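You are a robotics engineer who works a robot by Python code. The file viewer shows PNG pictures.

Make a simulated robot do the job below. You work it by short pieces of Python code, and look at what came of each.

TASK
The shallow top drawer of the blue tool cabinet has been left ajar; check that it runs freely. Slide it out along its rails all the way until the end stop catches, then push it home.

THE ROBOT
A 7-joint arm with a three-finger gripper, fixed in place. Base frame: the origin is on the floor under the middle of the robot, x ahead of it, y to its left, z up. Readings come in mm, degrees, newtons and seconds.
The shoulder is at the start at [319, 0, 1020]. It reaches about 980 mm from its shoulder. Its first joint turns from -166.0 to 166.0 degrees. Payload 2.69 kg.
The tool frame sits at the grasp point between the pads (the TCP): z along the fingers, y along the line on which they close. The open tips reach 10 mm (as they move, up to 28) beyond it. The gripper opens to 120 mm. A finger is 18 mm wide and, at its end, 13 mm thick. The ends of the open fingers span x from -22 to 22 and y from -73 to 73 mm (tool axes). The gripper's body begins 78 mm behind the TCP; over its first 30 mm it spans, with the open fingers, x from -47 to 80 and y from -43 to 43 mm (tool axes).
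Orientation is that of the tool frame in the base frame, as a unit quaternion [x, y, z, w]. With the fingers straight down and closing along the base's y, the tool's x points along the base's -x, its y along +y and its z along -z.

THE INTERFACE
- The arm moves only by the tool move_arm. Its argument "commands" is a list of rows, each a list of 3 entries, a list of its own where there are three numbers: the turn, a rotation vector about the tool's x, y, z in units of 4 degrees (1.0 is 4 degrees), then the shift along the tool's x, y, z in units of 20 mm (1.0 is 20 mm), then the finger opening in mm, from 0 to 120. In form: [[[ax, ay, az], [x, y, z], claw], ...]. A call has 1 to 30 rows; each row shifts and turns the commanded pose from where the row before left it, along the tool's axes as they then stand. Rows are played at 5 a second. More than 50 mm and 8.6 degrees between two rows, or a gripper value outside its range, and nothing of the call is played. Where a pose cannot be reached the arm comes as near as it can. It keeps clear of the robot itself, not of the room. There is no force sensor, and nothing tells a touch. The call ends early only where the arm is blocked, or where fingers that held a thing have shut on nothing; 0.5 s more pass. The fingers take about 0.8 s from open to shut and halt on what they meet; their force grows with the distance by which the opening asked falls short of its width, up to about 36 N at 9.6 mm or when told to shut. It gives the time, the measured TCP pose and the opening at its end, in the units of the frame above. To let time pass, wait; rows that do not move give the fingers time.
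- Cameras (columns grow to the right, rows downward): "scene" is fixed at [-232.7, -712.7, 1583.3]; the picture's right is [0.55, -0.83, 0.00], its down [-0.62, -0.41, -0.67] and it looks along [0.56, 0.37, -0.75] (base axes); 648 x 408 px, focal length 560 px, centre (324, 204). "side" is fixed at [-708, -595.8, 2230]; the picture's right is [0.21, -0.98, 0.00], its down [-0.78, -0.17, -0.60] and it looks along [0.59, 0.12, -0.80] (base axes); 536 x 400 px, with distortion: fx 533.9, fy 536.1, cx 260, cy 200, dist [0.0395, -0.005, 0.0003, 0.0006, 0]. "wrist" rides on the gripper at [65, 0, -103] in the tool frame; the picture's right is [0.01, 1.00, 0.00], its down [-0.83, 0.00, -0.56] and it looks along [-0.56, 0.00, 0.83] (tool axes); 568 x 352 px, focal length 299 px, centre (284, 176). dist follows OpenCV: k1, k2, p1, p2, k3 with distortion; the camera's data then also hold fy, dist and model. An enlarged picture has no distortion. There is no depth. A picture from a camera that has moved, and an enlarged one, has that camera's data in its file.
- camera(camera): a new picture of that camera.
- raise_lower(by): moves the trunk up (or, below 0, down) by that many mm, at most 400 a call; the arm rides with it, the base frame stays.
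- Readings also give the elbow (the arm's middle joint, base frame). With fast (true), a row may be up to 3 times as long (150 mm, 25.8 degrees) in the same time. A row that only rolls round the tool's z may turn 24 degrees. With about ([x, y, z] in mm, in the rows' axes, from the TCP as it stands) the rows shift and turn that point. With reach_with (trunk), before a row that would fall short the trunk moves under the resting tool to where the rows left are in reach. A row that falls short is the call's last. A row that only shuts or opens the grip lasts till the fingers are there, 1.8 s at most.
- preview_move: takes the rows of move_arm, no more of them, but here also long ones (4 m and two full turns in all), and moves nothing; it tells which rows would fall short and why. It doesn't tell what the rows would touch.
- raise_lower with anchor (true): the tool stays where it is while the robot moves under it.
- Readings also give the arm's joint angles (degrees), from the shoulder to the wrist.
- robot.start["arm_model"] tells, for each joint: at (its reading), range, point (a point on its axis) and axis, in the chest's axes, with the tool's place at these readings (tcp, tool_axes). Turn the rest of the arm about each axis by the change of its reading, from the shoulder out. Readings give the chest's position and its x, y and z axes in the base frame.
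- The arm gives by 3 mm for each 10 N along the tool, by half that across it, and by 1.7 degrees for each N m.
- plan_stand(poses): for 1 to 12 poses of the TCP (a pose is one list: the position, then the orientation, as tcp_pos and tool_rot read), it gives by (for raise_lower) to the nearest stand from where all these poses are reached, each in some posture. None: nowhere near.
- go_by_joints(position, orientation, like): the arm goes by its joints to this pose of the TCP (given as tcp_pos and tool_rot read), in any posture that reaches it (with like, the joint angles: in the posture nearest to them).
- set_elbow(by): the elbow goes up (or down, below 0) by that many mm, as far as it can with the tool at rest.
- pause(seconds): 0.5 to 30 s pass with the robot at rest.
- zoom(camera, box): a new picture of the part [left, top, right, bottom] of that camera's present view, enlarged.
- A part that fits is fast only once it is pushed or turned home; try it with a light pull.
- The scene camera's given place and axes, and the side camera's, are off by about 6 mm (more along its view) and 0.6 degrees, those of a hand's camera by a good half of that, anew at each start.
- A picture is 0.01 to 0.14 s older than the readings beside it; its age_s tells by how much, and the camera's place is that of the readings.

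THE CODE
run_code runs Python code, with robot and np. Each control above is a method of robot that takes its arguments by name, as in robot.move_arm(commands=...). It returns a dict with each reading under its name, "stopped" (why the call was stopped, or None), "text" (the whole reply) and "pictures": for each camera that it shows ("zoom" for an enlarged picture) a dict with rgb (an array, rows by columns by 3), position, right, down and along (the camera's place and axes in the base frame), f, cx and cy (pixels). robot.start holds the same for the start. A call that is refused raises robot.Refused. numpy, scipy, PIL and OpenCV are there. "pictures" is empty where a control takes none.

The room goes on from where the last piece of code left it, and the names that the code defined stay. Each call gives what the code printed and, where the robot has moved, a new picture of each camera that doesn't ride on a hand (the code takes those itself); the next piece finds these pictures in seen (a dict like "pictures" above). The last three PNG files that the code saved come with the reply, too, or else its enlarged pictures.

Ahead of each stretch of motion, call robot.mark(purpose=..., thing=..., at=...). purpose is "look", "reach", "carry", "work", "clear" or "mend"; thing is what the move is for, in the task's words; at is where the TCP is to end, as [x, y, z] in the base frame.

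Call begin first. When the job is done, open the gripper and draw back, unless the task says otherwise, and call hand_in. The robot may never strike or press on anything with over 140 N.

Request:
begin()

```text
The code runs in /workdir/runs/start0.
clock: 0.0
tcp_pos: [-74.9, -458.6, 1106.7]
tool_rot: [0.0, 1.0, 0.0, -0.001]
gripper_width: 119.8
joint angles: [128.8, 34.7, -3.9, 57.8, 2.2, 87.5, -132.1]
elbow: [157.2, -200.1, 1316.7]
trunk travel left (down, up): [-316.0, 270.0]
chest position: [319.0, -1.0, 1018.9]
chest axes: [[1.0, 0.0004, -0.0004], [-0.0004, 1.0, 0.0007], [0.0004, -0.0007, 1.0]]
at 0 s; pictures: scene, side
```

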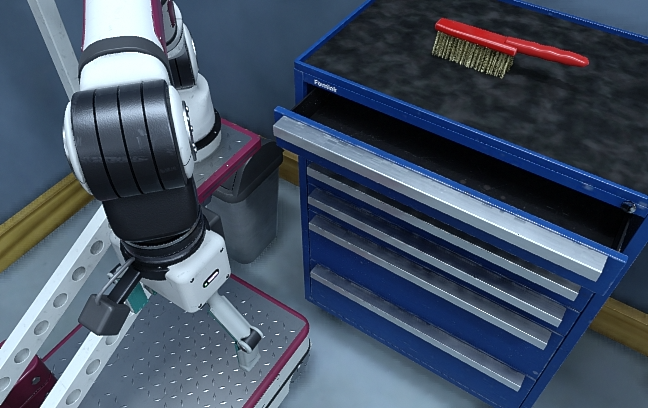

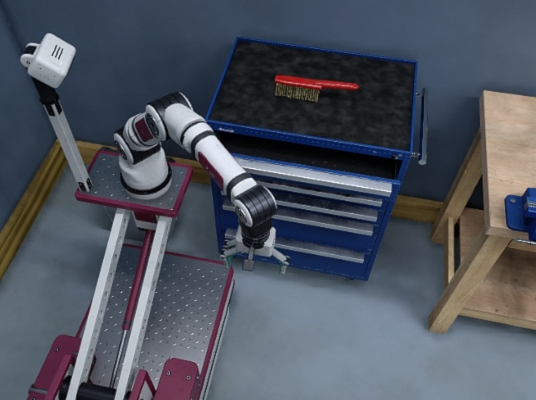

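```python
import pprint
print({k:v for k,v in robot.start.items() if k not in('pictures','text')})
from PIL import Image
r1=robot.zoom(camera='scene',box=[255,70,415,190])
r2=robot.zoom(camera='scene',box=[530,190,648,320])
r3=robot.zoom(camera='side',box=[190,100,430,300])
for i,r in enumerate((r1,r2,r3)):
    p=r['pictures']['zoom']
    print({k:v for k,v in p.items() if k!='rgb'},p['rgb'].shape)
    Image.fromarray(p['rgb']).save(f'z{i}.png')
```

```text
{'stopped': None, 'clock': 0.0, 'tcp_pos': [-74.9, -458.6, 1106.7], 'tool_rot': [0.0, 1.0, 0.0, -0.001], 'gripper_width': 119.8, 'joint angles': [128.8, 34.7, -3.9, 57.8, 2.2, 87.5, -132.1], 'elbow': [157.2, -200.1, 1316.7], 'trunk travel left (down, up)': [-316.0, 270.0], 'chest position': [319.0, -1.0, 1018.9], 'chest axes': [[1.0, 0.0004, -0.0004], [-0.0004, 1.0, 0.0007], [0.0004, -0.0007, 1.0]], 'arm_model': {'at': [128.78, 34.74, -3.94, 57.84, 2.25, 87.49, -132.14], 'range': [[-164.0, 164.0], [-84.0, 118.0], [-147.0, 147.0], [2.0, 147.0], [-164.0, 164.0], [-115.0, 115.0], [-172.0, 172.0]], 'point': [[-0.4, 0.6, -156.4], [-0.4, 0.7, 1.4], [-42.5, -51.5, 98.1], [-162.4, -196.3, 301.8], [-237.0, -281.0, 335.5], [-395.4, -456.3, 325.2], [-395.4, -456.3, 255.2]], 'axis': [[0.0004, -0.0007, -1.0], [0.7796, -0.6263, 0.0008], [-0.3572, -0.4436, 0.8219], [0.7424, -0.6689, -0.0384], [-0.67, -0.7411, -0.0435], [0.7418, -0.6707, 0.0007], [0.0004, -0.0007, -1.0]], 'slides': [False, False, False, False, False, False, False], 'tcp': [-395.3, -456.4, 89.8], 'tool_axes': [[-1.0, -0.0004, -0.0004], [-0.0004, 1.0, -0.0007], [0.0004, -0.0007, -1.0]]}}
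{'position': array([-232.7, -712.7, 1583.3]), 'right': array([ 0.5505, -0.8348,  0.    ]), 'down': array([-0.6235, -0.4112, -0.665 ]), 'along': array([ 0.5551,  0.3661, -0.7469]), 'f': 1905.7, 'cx': 286.6, 'cy': 455.6, 'age_s': 0.101} (408, 648, 3)
{'position': array([-232.7, -712.7, 1583.3]), 'right': array([ 0.5505, -0.8348,  0.    ]), 'down': array([-0.6235, -0.4112, -0.665 ]), 'along': array([ 0.5551,  0.3661, -0.7469]), 'f': 1759.1, 'cx': -368.9, 'cy': 43.9, 'age_s': 0.101} (408, 648, 3)
{'position': array([-708. , -595.8, 2230. ]), 'right': array([ 0.2074, -0.9783,  0.    ]), 'down': array([-0.7833, -0.1661, -0.5991]), 'along': array([ 0.586 ,  0.1242, -0.8007]), 'f': 1062.3, 'cx': 169.2, 'cy': 197.7, 'age_s': 0.096} (396, 536, 3)
at 0 s; pictures: z0.png, z1.png, z2.png
```

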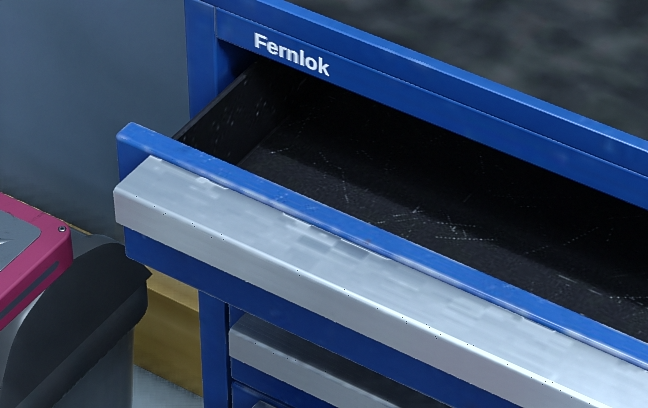

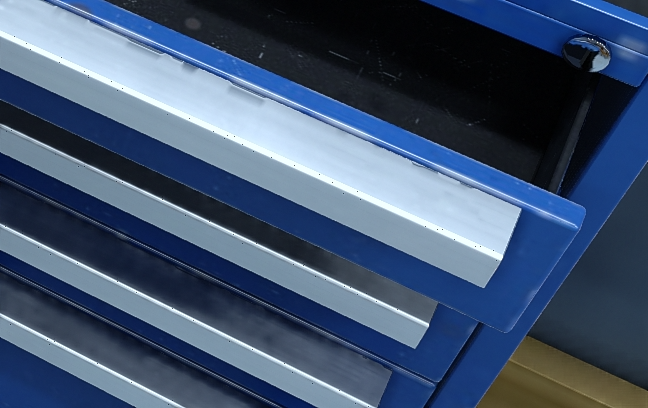

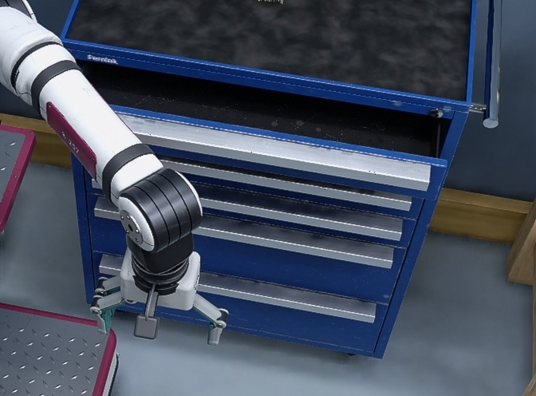

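```python
Z={}
def zz(name,cam,box,save=True):
    p=robot.zoom(camera=cam,box=box)['pictures']['zoom']; Z[name]=p
    if save: Image.fromarray(p['rgb']).resize((p['rgb'].shape[1]*2,p['rgb'].shape[0]*2),Image.LANCZOS).save(name+'.png')
    return p
zz('sideR','side',[350,135,440,205]); zz('sceneR','scene',[550,220,648,295]); zz('sideL','side',[190,105,280,175]);
```

```text
at 0 s; pictures: sideR.png, sceneR.png, sideL.png
```

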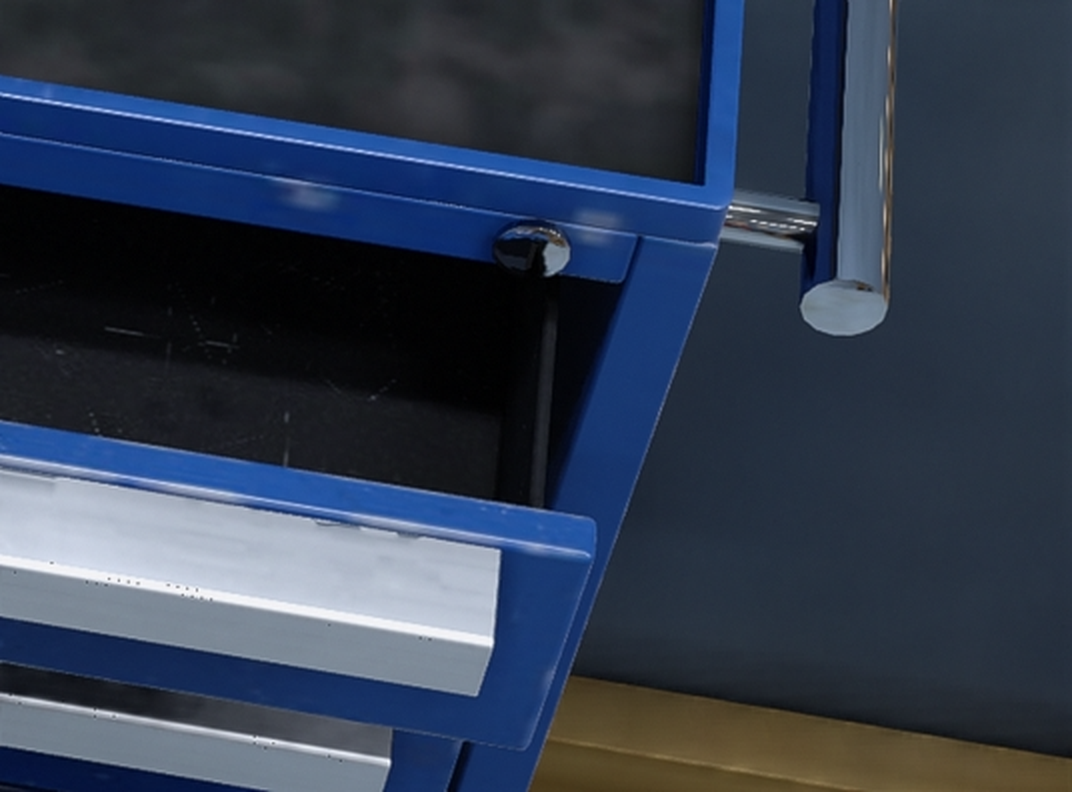

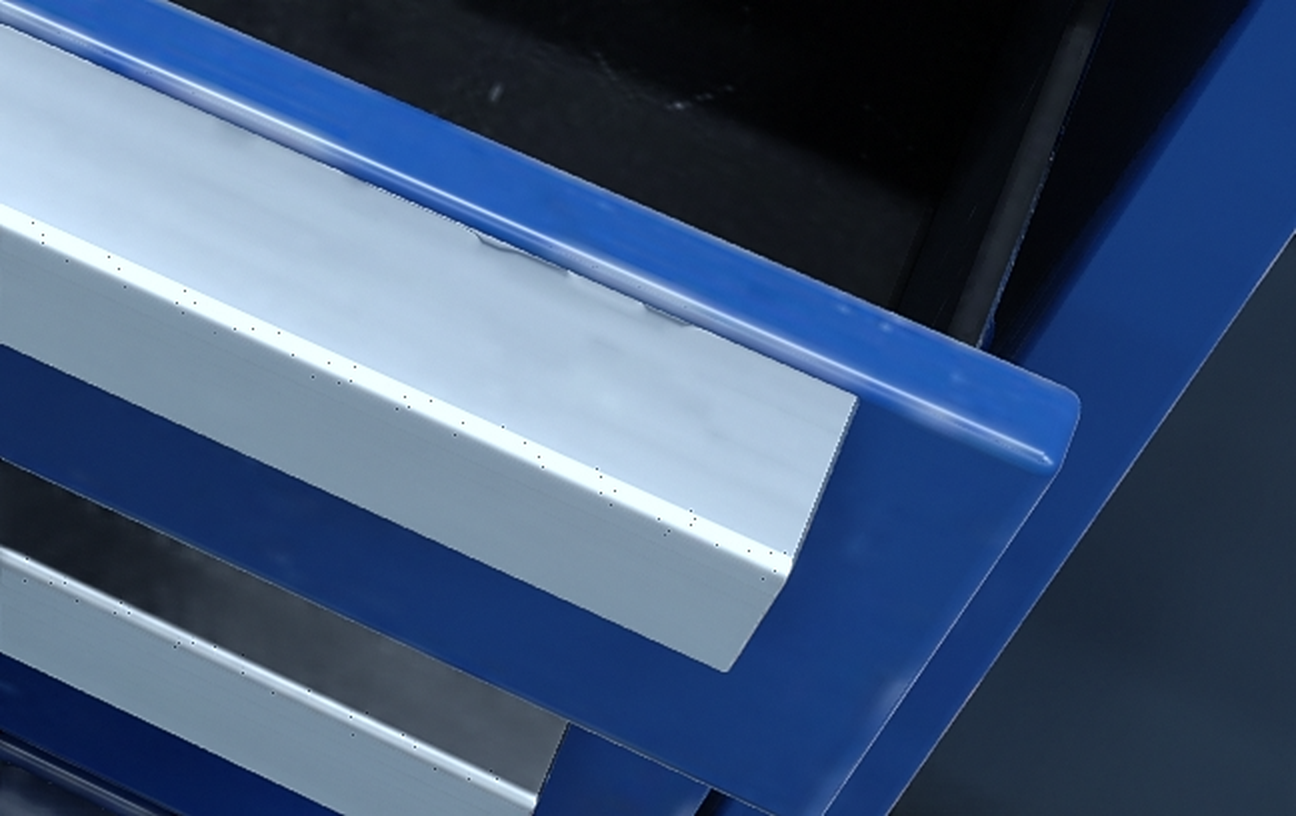

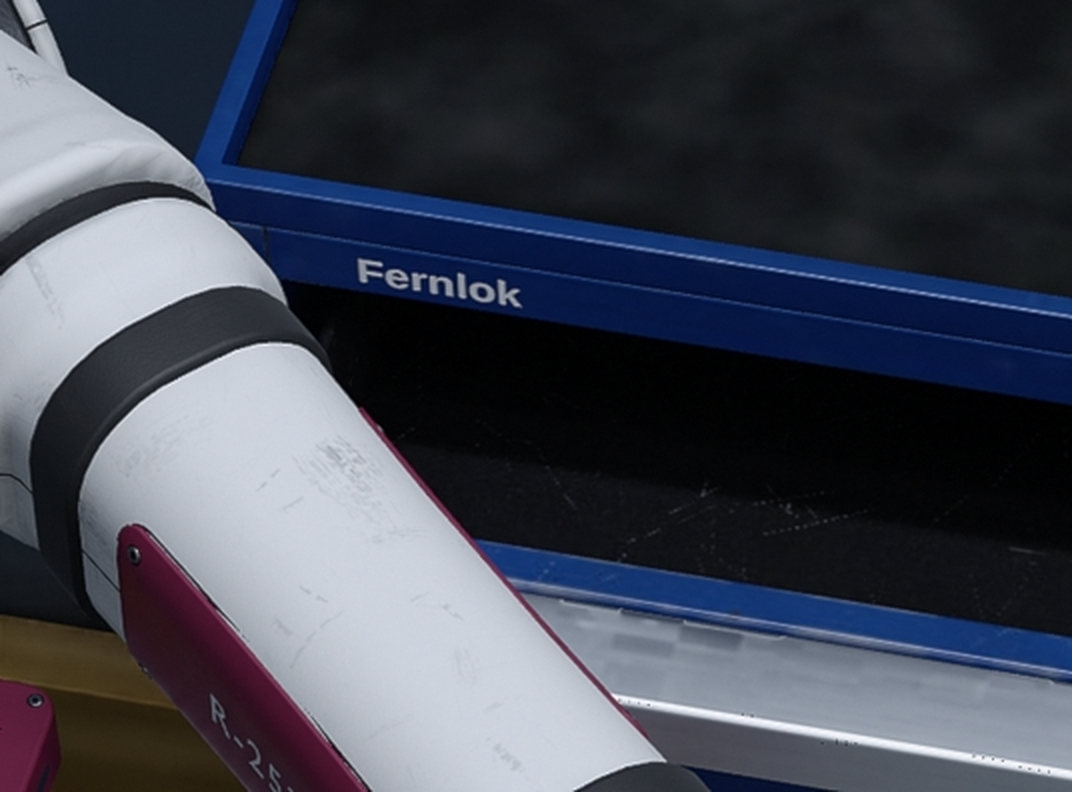

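```python
def ray(p,u,v,s=2):
    u=(u+0.5)/s-0.5;v=(v+0.5)/s-0.5
    d=p['along']+p['right']*(u-p['cx'])/p['f']+p['down']*(v-p['cy'])/p.get('fy',p['f'])
    return np.array(p['position'],float),d/np.linalg.norm(d)
def tri(*rays):
    A=np.zeros((3,3));b=np.zeros(3)
    for o,d in rays:
        M=np.eye(3)-np.outer(d,d);A+=M;b+=M@o
    x=np.linalg.solve(A,b)
    return x.round(1),[round(float(np.linalg.norm(np.cross(x-o,d))),1) for o,d in rays]
def onz(r,z): o,d=r; return (o+d*(z-o[2])/d[2]).round(1)
def proj(p,X,s=1):
    d=np.array(X)-p['position']; z=d@p['along']
    return np.array([(p['cx']+p['f']*(d@p['right'])/z+.5)*s-.5,(p['cy']+p.get('fy',p['f'])*(d@p['down'])/z+.5)*s-.5])
for n,a,b in [('h top back',(500,549),(858,398)),('h top front',(493,640),(790,570)),('h bottom front',(478,696),(727,672)),('front top R front',(590,555),(1052,465)),('front top R back',(594,520),(1078,395)),('h2 top front',(390,763),(535,800))]:
    print(n,tri(ray(Z['sideR'],*a),ray(Z['sceneR'],*b)))
zz('sceneL','scene',[262,55,362,155]); zz('sceneR2','scene',[560,160,648,240]);zz('sceneB','scene',[470,260,648,408]);
```

```text
h top back (array([ 402.4, -786.6,  918.2]), [4.4, 4.4])
h top front (array([ 384.1, -788.9,  901.2]), [4.2, 4.2])
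h bottom front (array([ 381.7, -789.1,  879.2]), [4.2, 4.2])
front top R front (array([ 389.1, -808.3,  936.2]), [4.3, 4.3])
front top R back (array([ 395. , -807.2,  944. ]), [4.2, 4.2])
h2 top front (array([ 532.4, -794.3,  652.5]), [4.5, 4.5])
at 0 s; pictures: sceneL.png, sceneR2.png, sceneB.png
```

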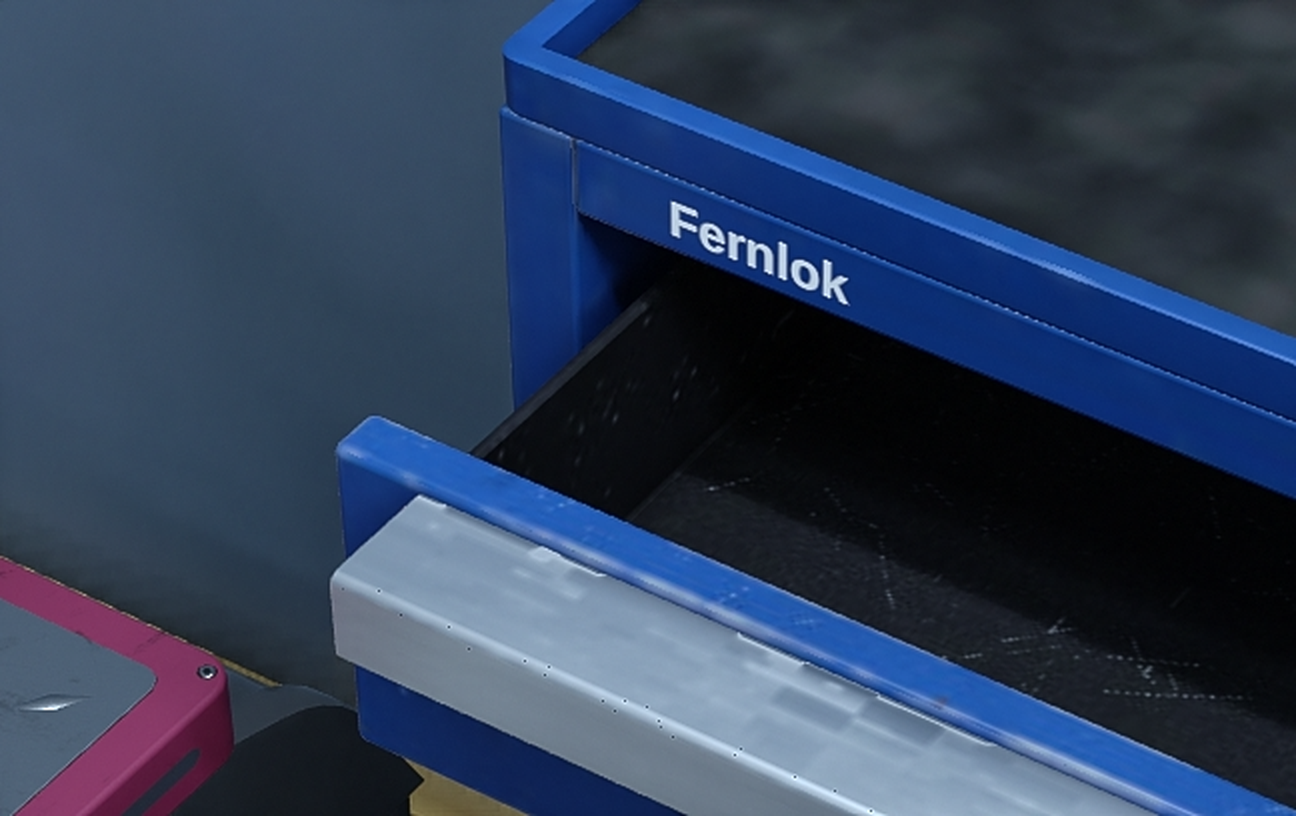

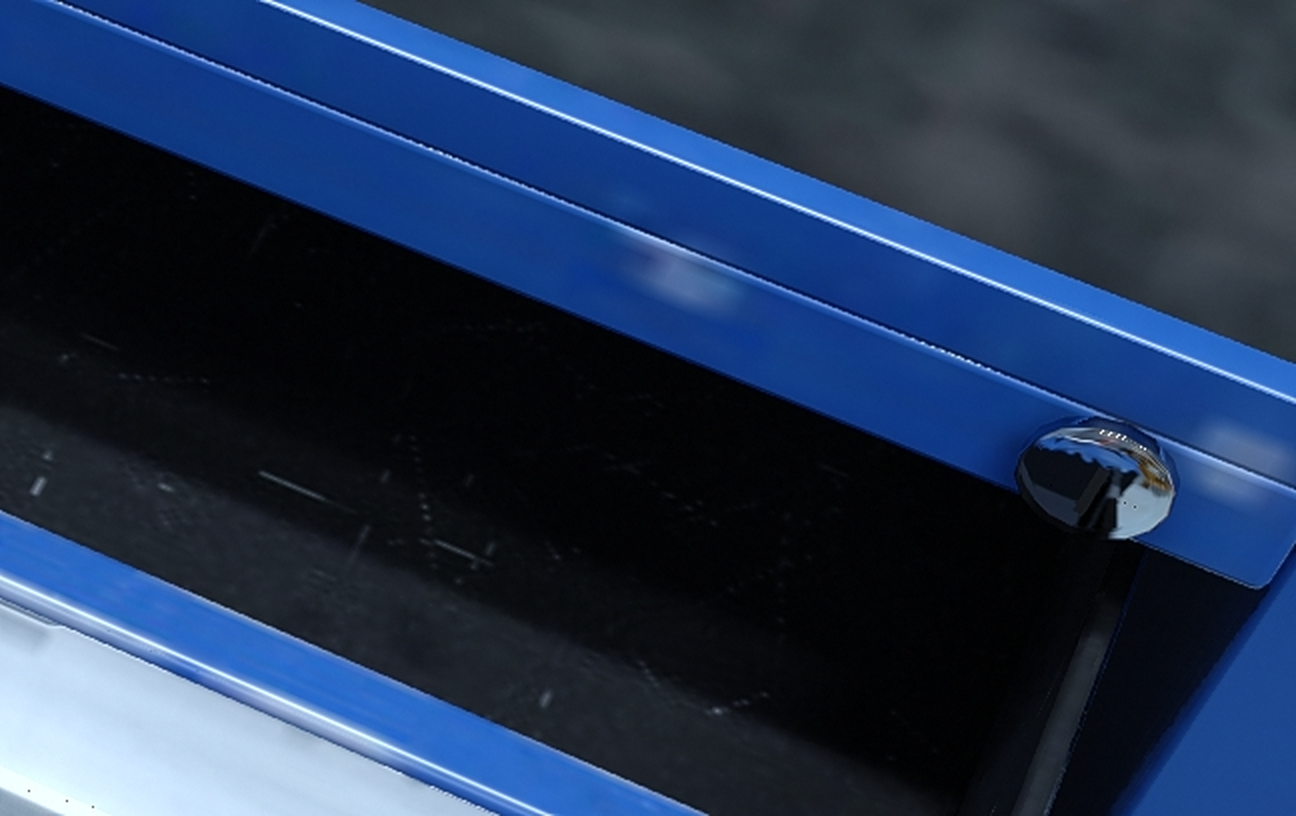

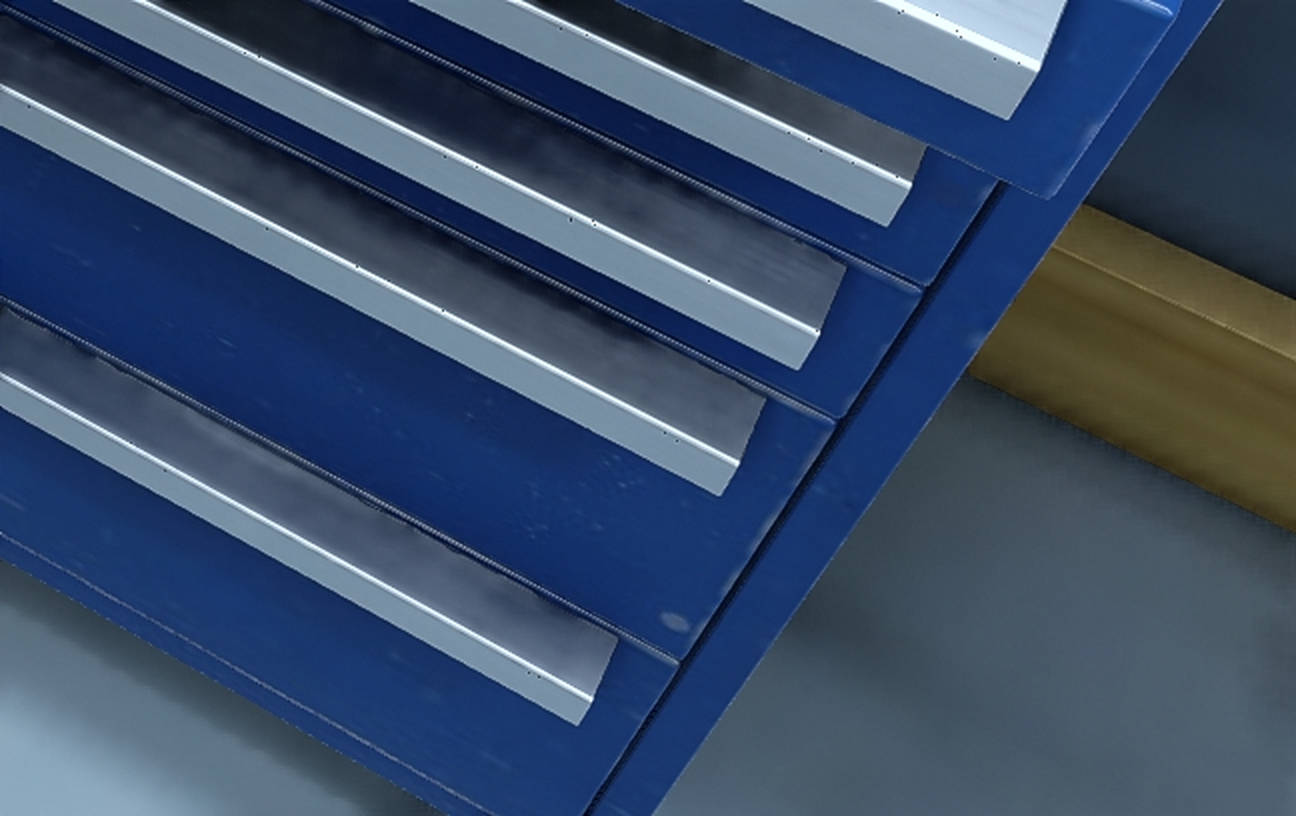

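```python
def cam(name,c='wrist',s=2):
    p=robot.camera(camera=c)['pictures'][c]; Z[name]=p
    Image.fromarray(p['rgb']).resize((p['rgb'].shape[1]*s,p['rgb'].shape[0]*s),Image.LANCZOS).save(name+'.png'); return p
p=cam('w0'); print({k:v for k,v in p.items() if k!='rgb'})
print(tri(ray(Z['sideL'],359,259),ray(Z['sceneL'],671,202)))
print(tri(ray(Z['sideL'],522,307),ray(Z['sceneL'],850,305)))
print(tri(ray(Z['sideL'],222,162),ray(Z['sceneL'],542,46)))
```

```text
{'position': array([-140.1, -458.3, 1208.1]), 'right': array([-0.0033,  1.    ,  0.0011]), 'down': array([0.833 , 0.0021, 0.5533]), 'along': array([ 0.5533,  0.0027, -0.833 ]), 'f': 298.6, 'cx': 284.0, 'cy': 176.0, 'age_s': 0.04}
(array([ 517.3, -195.5,  925. ]), [1.1, 1.1])
(array([ 519.6, -244.8,  913.3]), [1.5, 1.5])
(array([ 526.1, -152.5,  947.9]), [1.0, 1.0])
at 0 s; pictures: w0.png
```

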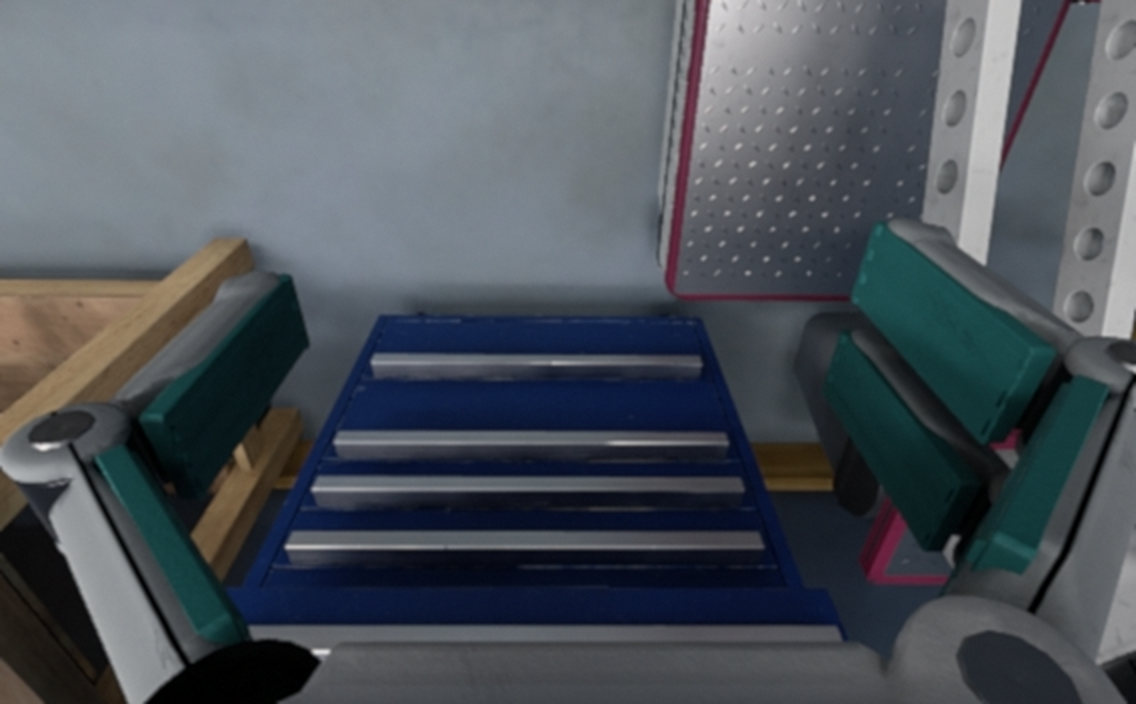

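```python
zz('wL','wrist',[320,230,450,330]); zz('wR','wrist',[100,230,230,335]); zz('sceneL2','scene',[265,110,385,310])
```

```text
at 0 s; pictures: wL.png, wR.png, sceneL2.png
```

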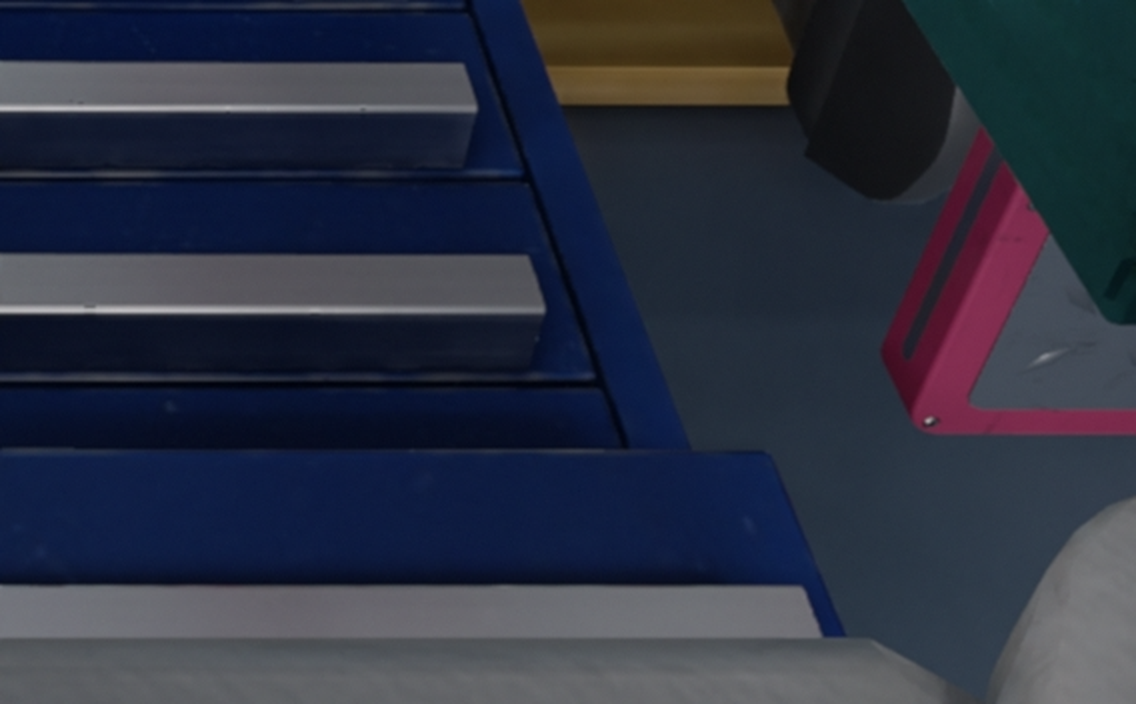

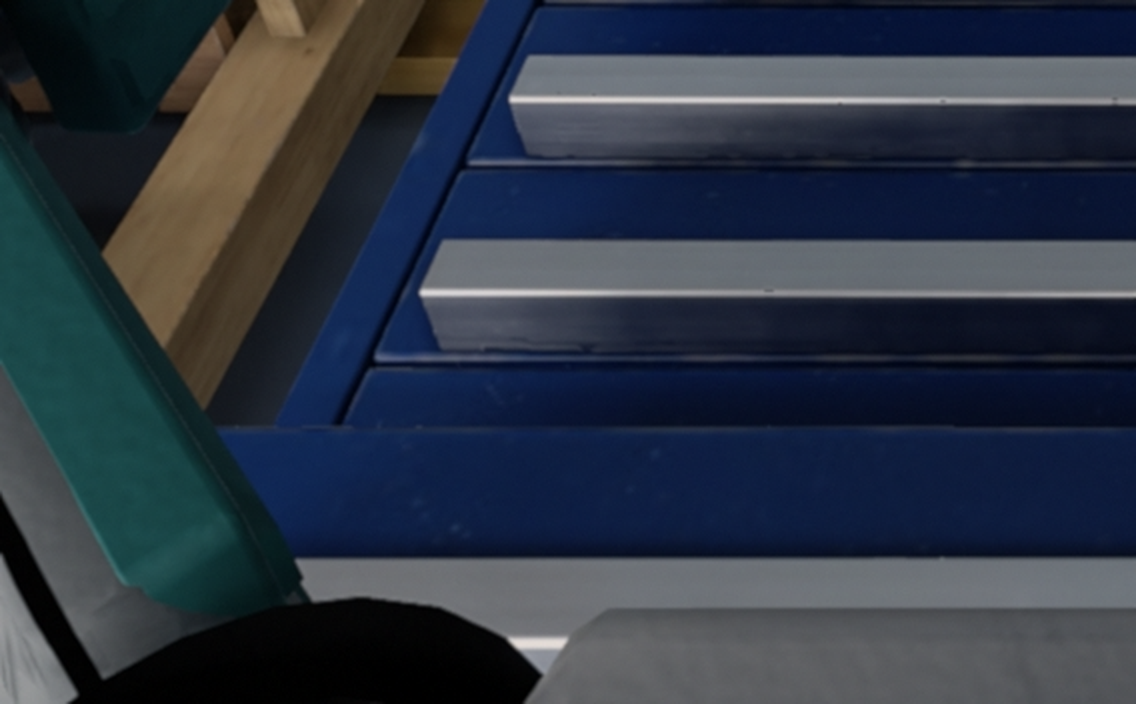

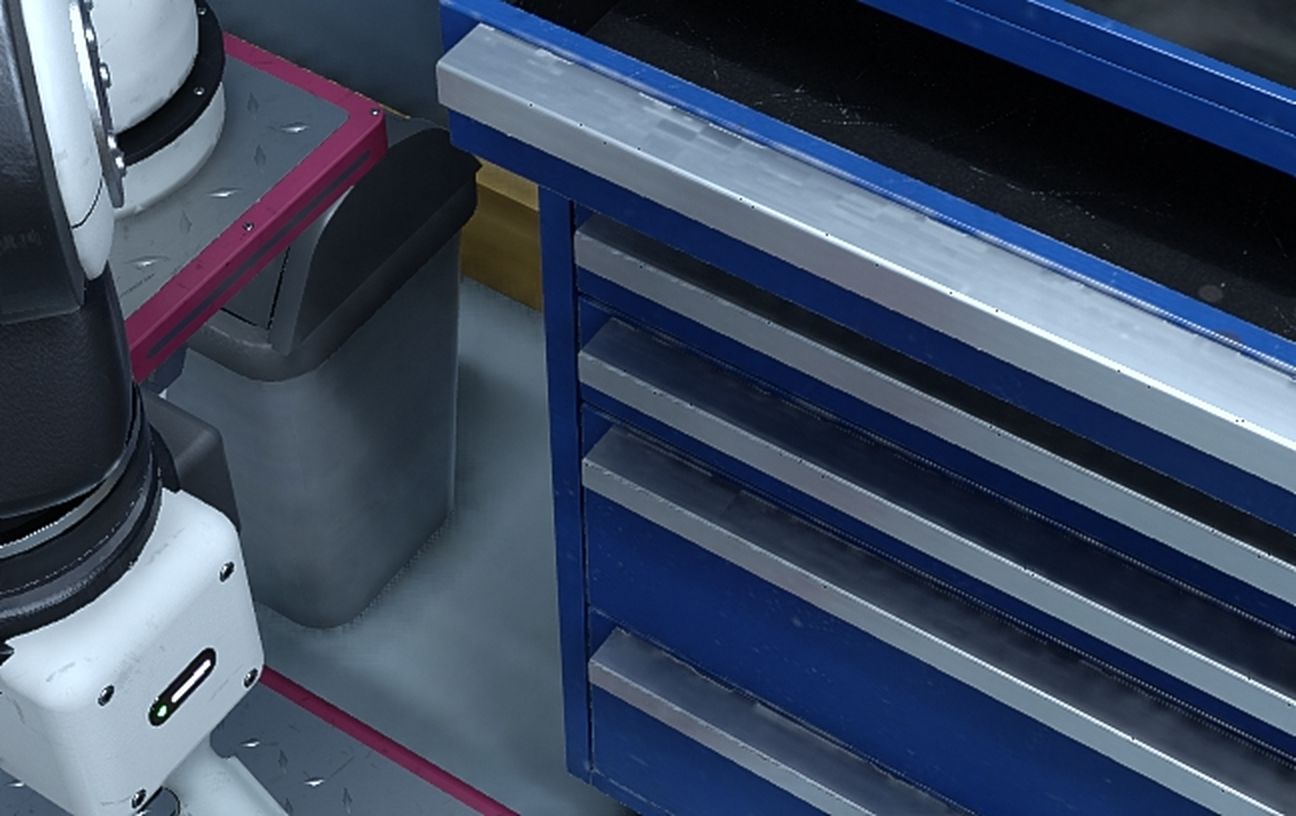

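```python
from scipy.optimize import least_squares
from scipy.spatial.transform import Rotation as R
P0=dict(yaw=0,xf=520,yc=-490,hl=300,hw=325,d=33,h=24,s=100,z1=880,z2=780,z3=690,z4=600,z5=400,ft=8,th=14,fb=80)
def pt(P,kind,side,i):
    x=-(P['s'] if i==1 else 0); z=P['z%d'%i]; y=side*P['hl']
    if kind=='tf': x-=P['d']
    elif kind=='bf': x-=P['d']; z-=P['h']
    elif kind=='tb': pass
    elif kind=='Ftf': y=side*P['hw']; z+=P['ft']
    elif kind=='Ftb': y=side*P['hw']; z+=P['ft']; x+=P['th']
    elif kind=='Fb': y=side*P['hw']; z-=P['fb']
    c,s=np.cos(np.radians(P['yaw'])),np.sin(np.radians(P['yaw']))
    return np.array([P['xf']+c*x-s*y,P['yc']+s*x+c*y,z])
obs=[('sideR','tb',-1,1,500,549),('sideR','tf',-1,1,493,640),('sideR','bf',-1,1,478,696),('sideR','Ftf',-1,1,592,556),('sideR','Ftb',-1,1,596,519),('sideR','tf',-1,2,390,763),('sideR','Fb',-1,1,528,751),
('sceneR','tb',-1,1,858,398),('sceneR','tf',-1,1,790,570),('sceneR','bf',-1,1,727,673),('sceneR','Ftf',-1,1,1056,468),('sceneR','Ftb',-1,1,1083,394),('sceneR','tf',-1,2,535,802),
('sceneB','Fb',-1,1,1051,200),('sceneB','tf',-1,2,912,185),('sceneB','bf',-1,2,889,227),('sceneB','tf',-1,3,820,333),('sceneB','bf',-1,3,799,371),('sceneB','tb',-1,3,846,266),('sceneB','tf',-1,4,739,463),('sceneB','bf',-1,4,721,496),('sceneB','tb',-1,4,765,399),('sceneB','tf',-1,5,593,700),('sceneB','bf',-1,5,578,726),('sceneB','tb',-1,5,617,637),
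('sceneL','tb',1,1,418,494),('sceneL','tf',1,1,330,577),('sceneL','bf',1,1,336,655),('sceneL','Ftf',1,1,336,447),('sceneL','Ftb',1,1,373,413),('sceneL','Fb',1,1,360,738),
('sceneL2','tf',1,2,575,232),('sceneL2','bf',1,2,577,264),('sceneL2','tf',1,3,579,353),('sceneL2','bf',1,3,581,382),('sceneL2','tb',1,3,613,318),('sceneL2','tf',1,4,583,460),('sceneL2','bf',1,4,585,486),('sceneL2','tb',1,4,616,425),('sceneL2','tf',1,5,589,661),('sceneL2','bf',1,5,590,681),('sceneL2','tb',1,5,617,627),
('wL','bf',1,1,803,586),('wL','Fb',1,1,770,451),('wL','bf',1,2,528,255),('wL','tf',1,2,545,311),('wL','tb',1,2,531,368),('wL','bf',1,3,463,63),('wL','tf',1,3,477,110),('wL','tb',1,3,463,168),
('wR','bf',-1,2,442,239),('wR','tf',-1,2,419,293),('wR','tb',-1,2,441,349),('wR','bf',-1,3,528,55),('wR','tf',-1,3,509,100),('wR','tb',-1,3,529,156),
('w0','tf',-1,5,371,364),('w0','tf',1,5,702,365),('w0','tf',-1,4,334,442),('w0','tf',1,4,728,444)]
def grp(n): return 'side' if n.startswith('side') else 'scene' if n.startswith('scene') else 'w'
def adj(p,c):
    Rm=R.from_rotvec(np.radians(c[3:])).as_matrix(); q=dict(p); q['position']=p['position']+c[:3]
    for k in('right','down','along'): q[k]=Rm@p[k]
    return q
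keys=list(P0); G=['scene','side','w']
def res(v):
    P=dict(zip(keys,v)); C={g:v[len(keys)+6*i:len(keys)+6*i+6] for i,g in enumerate(G)}
    r=[]
    for n,k,s,i,u,w in obs: r+=list((proj(adj(Z[n],C[grp(n)]),pt(P,k,s,i),2)-[u,w])/2)
    for g in G:
        f=.55 if g=='w' else 1
        r+=list(C[g][:3]/(4*f))+list(C[g][3:]/(.4*f))
    return np.array(r)
sol=least_squares(res,np.r_[list(P0.values()),np.zeros(18)].astype(float))
sd=np.sqrt(np.diag(np.linalg.inv(sol.jac.T@sol.jac)))
P=dict(zip(keys,sol.x)); C={g:sol.x[len(keys)+6*i:len(keys)+6*i+6] for i,g in enumerate(G)}
for k,s in zip(keys,sd): print(k,round(P[k],1),'+-',round(s,1))
print({g:C[g].round(2) for g in G}, np.abs(sol.fun).max(), sol.fun.std())
```

```text
yaw -0.2 +- 0.2
xf 497.2 +- 5.6
yc -502.9 +- 2.9
hl 291.5 +- 2.3
hw 315.7 +- 2.4
d 33.2 +- 0.4
h 23.7 +- 0.3
s 100.7 +- 1.1
z1 922.5 +- 4.0
z2 734.4 +- 5.2
z3 640.5 +- 5.9
z4 546.5 +- 6.6
z5 340.4 +- 8.2
ft 2.8 +- 0.4
th 14.5 +- 0.4
fb 85.8 +- 0.8
{'scene': array([-3.74, -0.47,  0.95,  0.02,  0.08, -0.29]), 'side': array([-0.86, -0.68, -1.4 , -0.25, -0.02, -0.29]), 'w': array([ 1.39,  0.35,  0.14,  0.28, -0.11,  0.21])} 1.6454450902004396 0.6461457116483366
at 0 s; pictures: none, as the robot has not moved
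```

```python
zz('top','side',[195,25,435,175])
am=robot.start['arm_model']; q0=np.array(am['at']); lim=np.array(am['range']); ch=np.array(robot.start['chest position']); CA=np.array(robot.start['chest axes']).T
def fk(q,full=False):
    Rm=np.eye(3);t=np.zeros(3);pts=[]
    for i in range(7):
        a=np.array(am['axis'][i]);a/=np.linalg.norm(a);p=np.array(am['point'][i])
        pts.append(CA@(Rm@p+t)+ch)
        Ri=R.from_rotvec(a*np.radians(q[i]-q0[i])).as_matrix()
        t=t+Rm@(p-Ri@p);Rm=Rm@Ri
    pos=CA@(Rm@np.array(am['tcp'])+t)+ch; Rt=CA@Rm@np.array(am['tool_axes']).T
    return (pos,Rt,np.array(pts)) if full else (pos,Rt)
def ori(yaw,up,pitch=0):
    z=np.array([1.,0,0]);y=np.array([0,0,up*1.]);M=np.c_[np.cross(y,z),y,z]
    return R.from_euler('z',yaw,degrees=True)*R.from_euler('y',pitch,degrees=True)*R.from_matrix(M)
def ik(pos,rot,qs,w=0.02):
    def f(q):
        p,M=fk(q); return np.r_[p-pos,np.degrees((R.from_matrix(M)*rot.inv()).as_rotvec())*5,w*(q-qs)]
    s=least_squares(f,np.clip(qs,lim[:,0]+3.1,lim[:,1]-3.1),bounds=(lim[:,0]+3,lim[:,1]-3)); return s.x,np.linalg.norm(s.fun[:6])
p_s=np.array(robot.start['tcp_pos']); r_s=R.from_quat(robot.start['tool_rot'])
for up in(1,-1):
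  for yaw in(0,-15,-25,-35):
    rt=ori(yaw,up); q=q0.copy(); pg=np.array([300,-503,911.]); e=0
    for t in np.linspace(0,1,12)[1:]:
        q,ee=ik(p_s+(pg-p_s)*t,r_s*R.from_rotvec((r_s.inv()*rt).as_rotvec()*t),q); e=max(e,ee)
    print('up',up,'yaw',yaw,'approach err',round(e,1))
    for x in(460,360,260,160,100,50):
        q,ee=ik(np.array([x,-503,911.]),rt,q); print('   ',x,q.round(0),round(ee,1),fk(q,True)[2][3].round(0))
```

```text
up 1 yaw 0 approach err 0.0
    460 [113.  56.  16. 103.  72.  83. -65.] 0.0 [ 196. -323. 1210.]
    360 [119.  57.  12.  97.  65.  92. -62.] 0.0 [ 153. -309. 1201.]
    260 [126.  61.   8.  87.  60. 101. -58.] 0.0 [ 113. -296. 1179.]
    160 [131.  67.   6.  71.  56. 112. -52.] 0.0 [  74. -285. 1140.]
    100 [143.  74.  23.  58.  44. 112. -40.] 0.0 [  21. -248. 1093.]
    50 [154.  94.  76.  42.   2. 112. -13.] 1.4 [ -17. -202.  981.]
up 1 yaw -15 approach err 0.0
    460 [111.  52.  12. 115.  89.  80. -76.] 0.0 [ 207. -312. 1235.]
    360 [118.  53.   7. 109.  80.  88. -71.] 0.0 [ 164. -297. 1228.]
    260 [125.  56.   3. 100.  72.  96. -66.] 0.0 [ 123. -285. 1210.]
    160 [131.  61.  -0.  85.  68. 104. -59.] 0.0 [  82. -273. 1178.]
    100 [135.  65.  -1.  74.  67. 110. -54.] 0.0 [  57. -265. 1150.]
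    50 [140.  70.   4.  62.  63. 112. -47.] 0.0 [  27. -246. 1117.]
up 1 yaw -25 approach err 0.0
    460 [113.  50.  15. 123. 100.  77. -84.] 0.0 [ 202. -304. 1243.]
    360 [120.  51.   9. 117.  89.  83. -78.] 0.0 [ 159. -286. 1240.]
    260 [127.  53.   4. 108.  80.  91. -71.] 0.0 [ 119. -271. 1226.]
    160 [133.  57.  -0.  95.  74.  98. -63.] 0.0 [  81. -258. 1200.]
    100 [136.  61.  -1.  84.  72. 103. -58.] 0.0 [  57. -251. 1176.]
    50 [139.  65.  -2.  74.  72. 107. -52.] 0.0 [  37. -244. 1149.]
up 1 yaw -35 approach err 0.0
    460 [113.  49.  17. 130. 113.  77. -93.] 0.0 [ 202. -300. 1248.]
    360 [121.  49.  10. 125. 100.  81. -85.] 0.0 [ 157. -278. 1249.]
    260 [128.  51.   5. 116.  89.  87. -77.] 0.0 [ 119. -260. 1240.]
    160 [134.  54.   0. 103.  82.  93. -68.] 0.0 [  82. -246. 1218.]
    100 [137.  58.  -1.  94.  79.  97. -62.] 0.0 [  60. -238. 1198.]
    50 [140.  61.  -2.  85.  78. 101. -57.] 0.0 [  41. -232. 1176.]
up -1 yaw 0 approach err 51.7
    460 [ 149.  115.   97.  103.  -33.   51. -166.] 0.0 [  31. -216.  859.]
    360 [ 157.  115.   99.   97.  -29.   64. -168.] 0.0 [   4. -178.  862.]
    260 [ 160.  115.  104.   87.  -28.   79. -169.] 0.1 [  -6. -158.  863.]
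    160 [ 159.  115.  112.   71.  -30.   96. -169.] 1.8 [  -6. -163.  868.]
    100 [ 155.  115.  122.   58.  -35.  108. -169.] 0.9 [   2. -184.  873.]
    50 [ 155.  113.  125.   51.  -37.  112. -169.] 18.6 [  -3. -184.  884.]
up -1 yaw -15 approach err 80.4
    460 [ 156.  114.   91.  115.  -41.   30. -158.] 0.0 [   7. -180.  859.]
    360 [ 161.  115.   96.  105.  -35.   48. -163.] 20.8 [  -7. -153.  858.]
    260 [ 161.  115.  104.   89.  -32.   68. -166.] 42.5 [  -9. -153.  863.]
    160 [ 161.  115.  112.   74.  -32.   86. -168.] 39.6 [ -11. -152.  868.]
    100 [ 161.  115.  117.   65.  -34.   94. -169.] 26.9 [ -13. -151.  870.]
    50 [ 161.  115.  122.   58.  -37.  100. -169.] 10.6 [ -15. -150.  873.]
up -1 yaw -25 approach err 99.5
    460 [ 159.  108.   84.  123.  -44.   12. -155.] 0.0 [ -13. -170.  892.]
    360 [ 161.  108.   89.  109.  -27.   32. -169.] 47.6 [ -21. -158.  898.]
    260 [ 161.  115.  104.   92.  -36.   60. -163.] 72.4 [  -9. -153.  863.]
    160 [ 161.  115.  113.   74.  -35.   80. -166.] 70.9 [ -12. -152.  868.]
    100 [ 161.  115.  118.   65.  -37.   89. -168.] 58.2 [ -14. -151.  871.]
    50 [ 161.  115.  123.   58.  -39.   95. -169.] 41.6 [ -15. -150.  874.]
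up -1 yaw -35 approach err 113.5
    460 [ 158.  100.   77.  130.  -41.   -9. -154.] 0.0 [ -25. -178.  945.]
    360 [ 160.   73.   58.  125. -100.  -36.  -85.] 0.0 [ -29. -161. 1114.]
    260 [ 161.   64.   46.  116. -112.  -53.  -70.] 0.0 [ -17. -145. 1168.]
    160 [ 161.   62.   37.  103. -119.  -67.  -59.] 0.0 [ -15. -140. 1176.]
    100 [ 161.   64.   33.   94. -122.  -75.  -54.] 0.0 [ -20. -140. 1166.]
    50 [ 161.   66.   31.   85. -124.  -81.  -49.] 0.0 [ -26. -140. 1150.]
at 0 s; pictures: top.png
```

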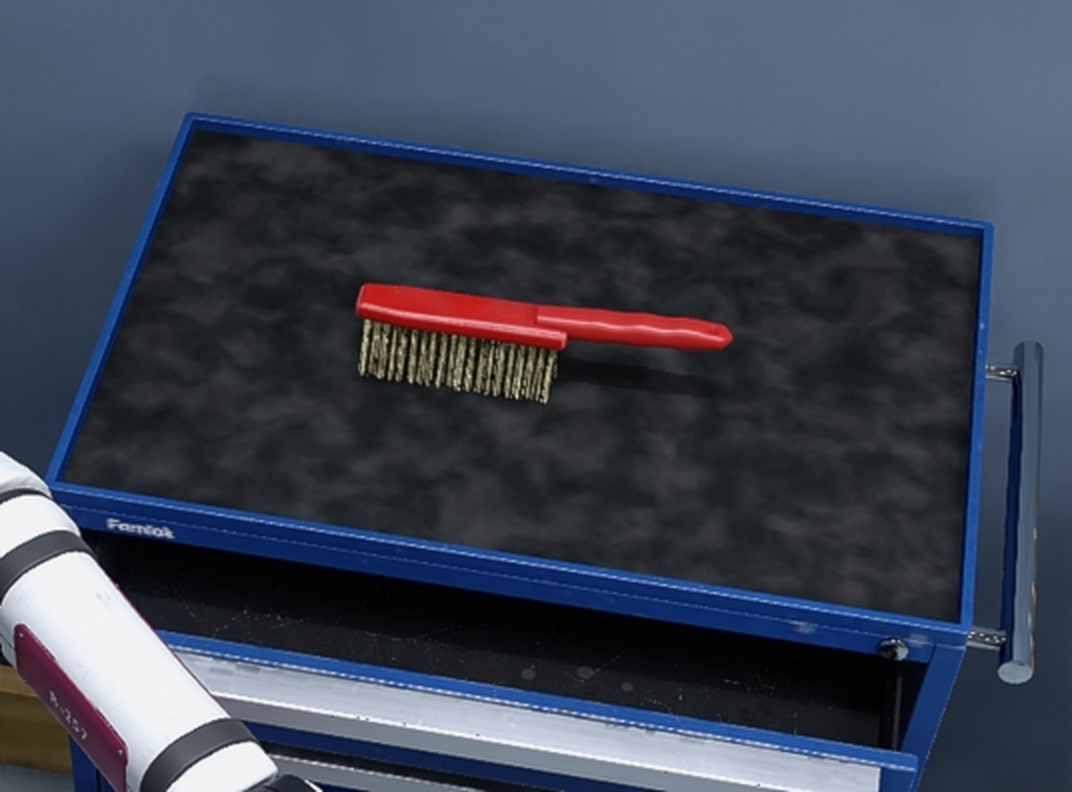

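```python
pa=adj(Z['top'],C['side'])
def onx(r,x): o,d=r; return (o+d*(x-o[0])/d[0]).round(1)
a=onx(ray(pa,970,632),497);print(a,onz(ray(pa,992,224),a[2]),onz(ray(pa,188,113),a[2]),onz(ray(pa,46,486),a[2]))
def rows_for(poses,p,r):
    rows=[]
    for pp,rr,g in poses:
        rows.append([(np.degrees((r.inv()*rr).as_rotvec())/4).tolist(),(r.inv().apply(pp-p)/20).tolist(),float(g)]); p,r=pp,rr
    return rows
def ease(n,a=0.25):
    t=(np.arange(n)+.5)/n; v=np.minimum(1,np.minimum(t,1-t)/a); return np.cumsum(v)/v.sum()
rg=ori(-15,1); pre=np.array([290,-488,911.])
def appr(n=22):
    return [(p_s+(pre-p_s)*t, r_s*R.from_rotvec((r_s.inv()*rg).as_rotvec()*t),120-56*t) for t in ease(n)]
A=appr(); rows=rows_for(A,p_s,r_s)
print(max(np.linalg.norm(r[0])*4 for r in rows),max(np.linalg.norm(r[1])*20 for r in rows))
ext=[(np.array([x,-503,911.]),rg,64) for x in(362,260,160,100,50,20,260,465)]
print(robot.preview_move(commands=rows_for(A+ext,p_s,r_s))['text'])
```

```text
[ 497.  -842.8  963.4] [ 953.2 -844.3  963.4] [ 959.2 -167.2  963.4] [ 502.2 -166.   963.4]
7.801406020160562 25.08896022176014
every row is in reach
at 0 s; pictures: scene, side
```

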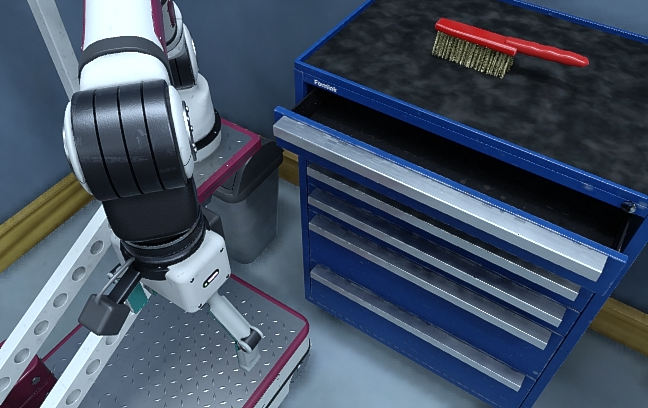

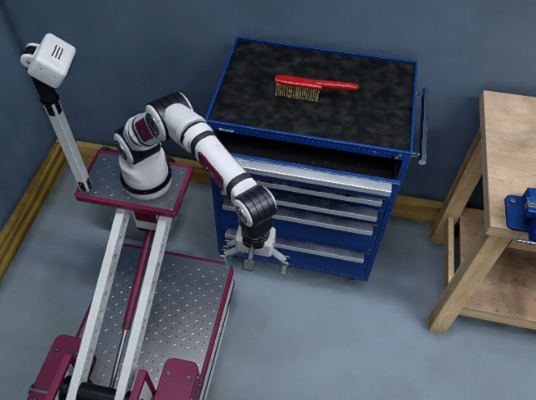

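```python
robot.mark(purpose='reach',thing='handle of the top drawer',at=pre.tolist())
r=robot.move_arm(commands=rows); print(r['text'])
cp,cr=pre.copy(),rg
p=cam('w1'); print({k:v for k,v in p.items() if k!='rgb'})
cam('s1','scene'); cam('d1','side');
```

```text
clock: 5.3
tcp_pos: [288.5, -486.6, 912.6]
tool_rot: [0.56, 0.433, 0.429, 0.561]
gripper_width: 64.8
joint angles: [124.3, 53.1, 4.0, 106.0, 73.1, 92.9, -69.3]
elbow: [130.4, -279.9, 1223.4]
joints allow a turn about the tool's z of: [240.0, -130.0]
trunk travel left (down, up): [-316.0, 270.0]
chest position: [319.1, -1.2, 1018.9]
chest axes: [[1.0, 0.0, -0.0005], [0.0, 1.0, 0.0008], [0.0005, -0.0008, 1.0]]
{'position': array([ 206.2, -397.5,  911.4]), 'right': array([0.0064, 0.007 , 1.    ]), 'down': array([-0.7534, -0.6574,  0.0094]), 'along': array([ 0.6574, -0.7535,  0.001 ]), 'f': 298.6, 'cx': 284.0, 'cy': 176.0, 'age_s': 0.039}
at 5 s; pictures: scene, side, w1.png, s1.png, d1.png
```

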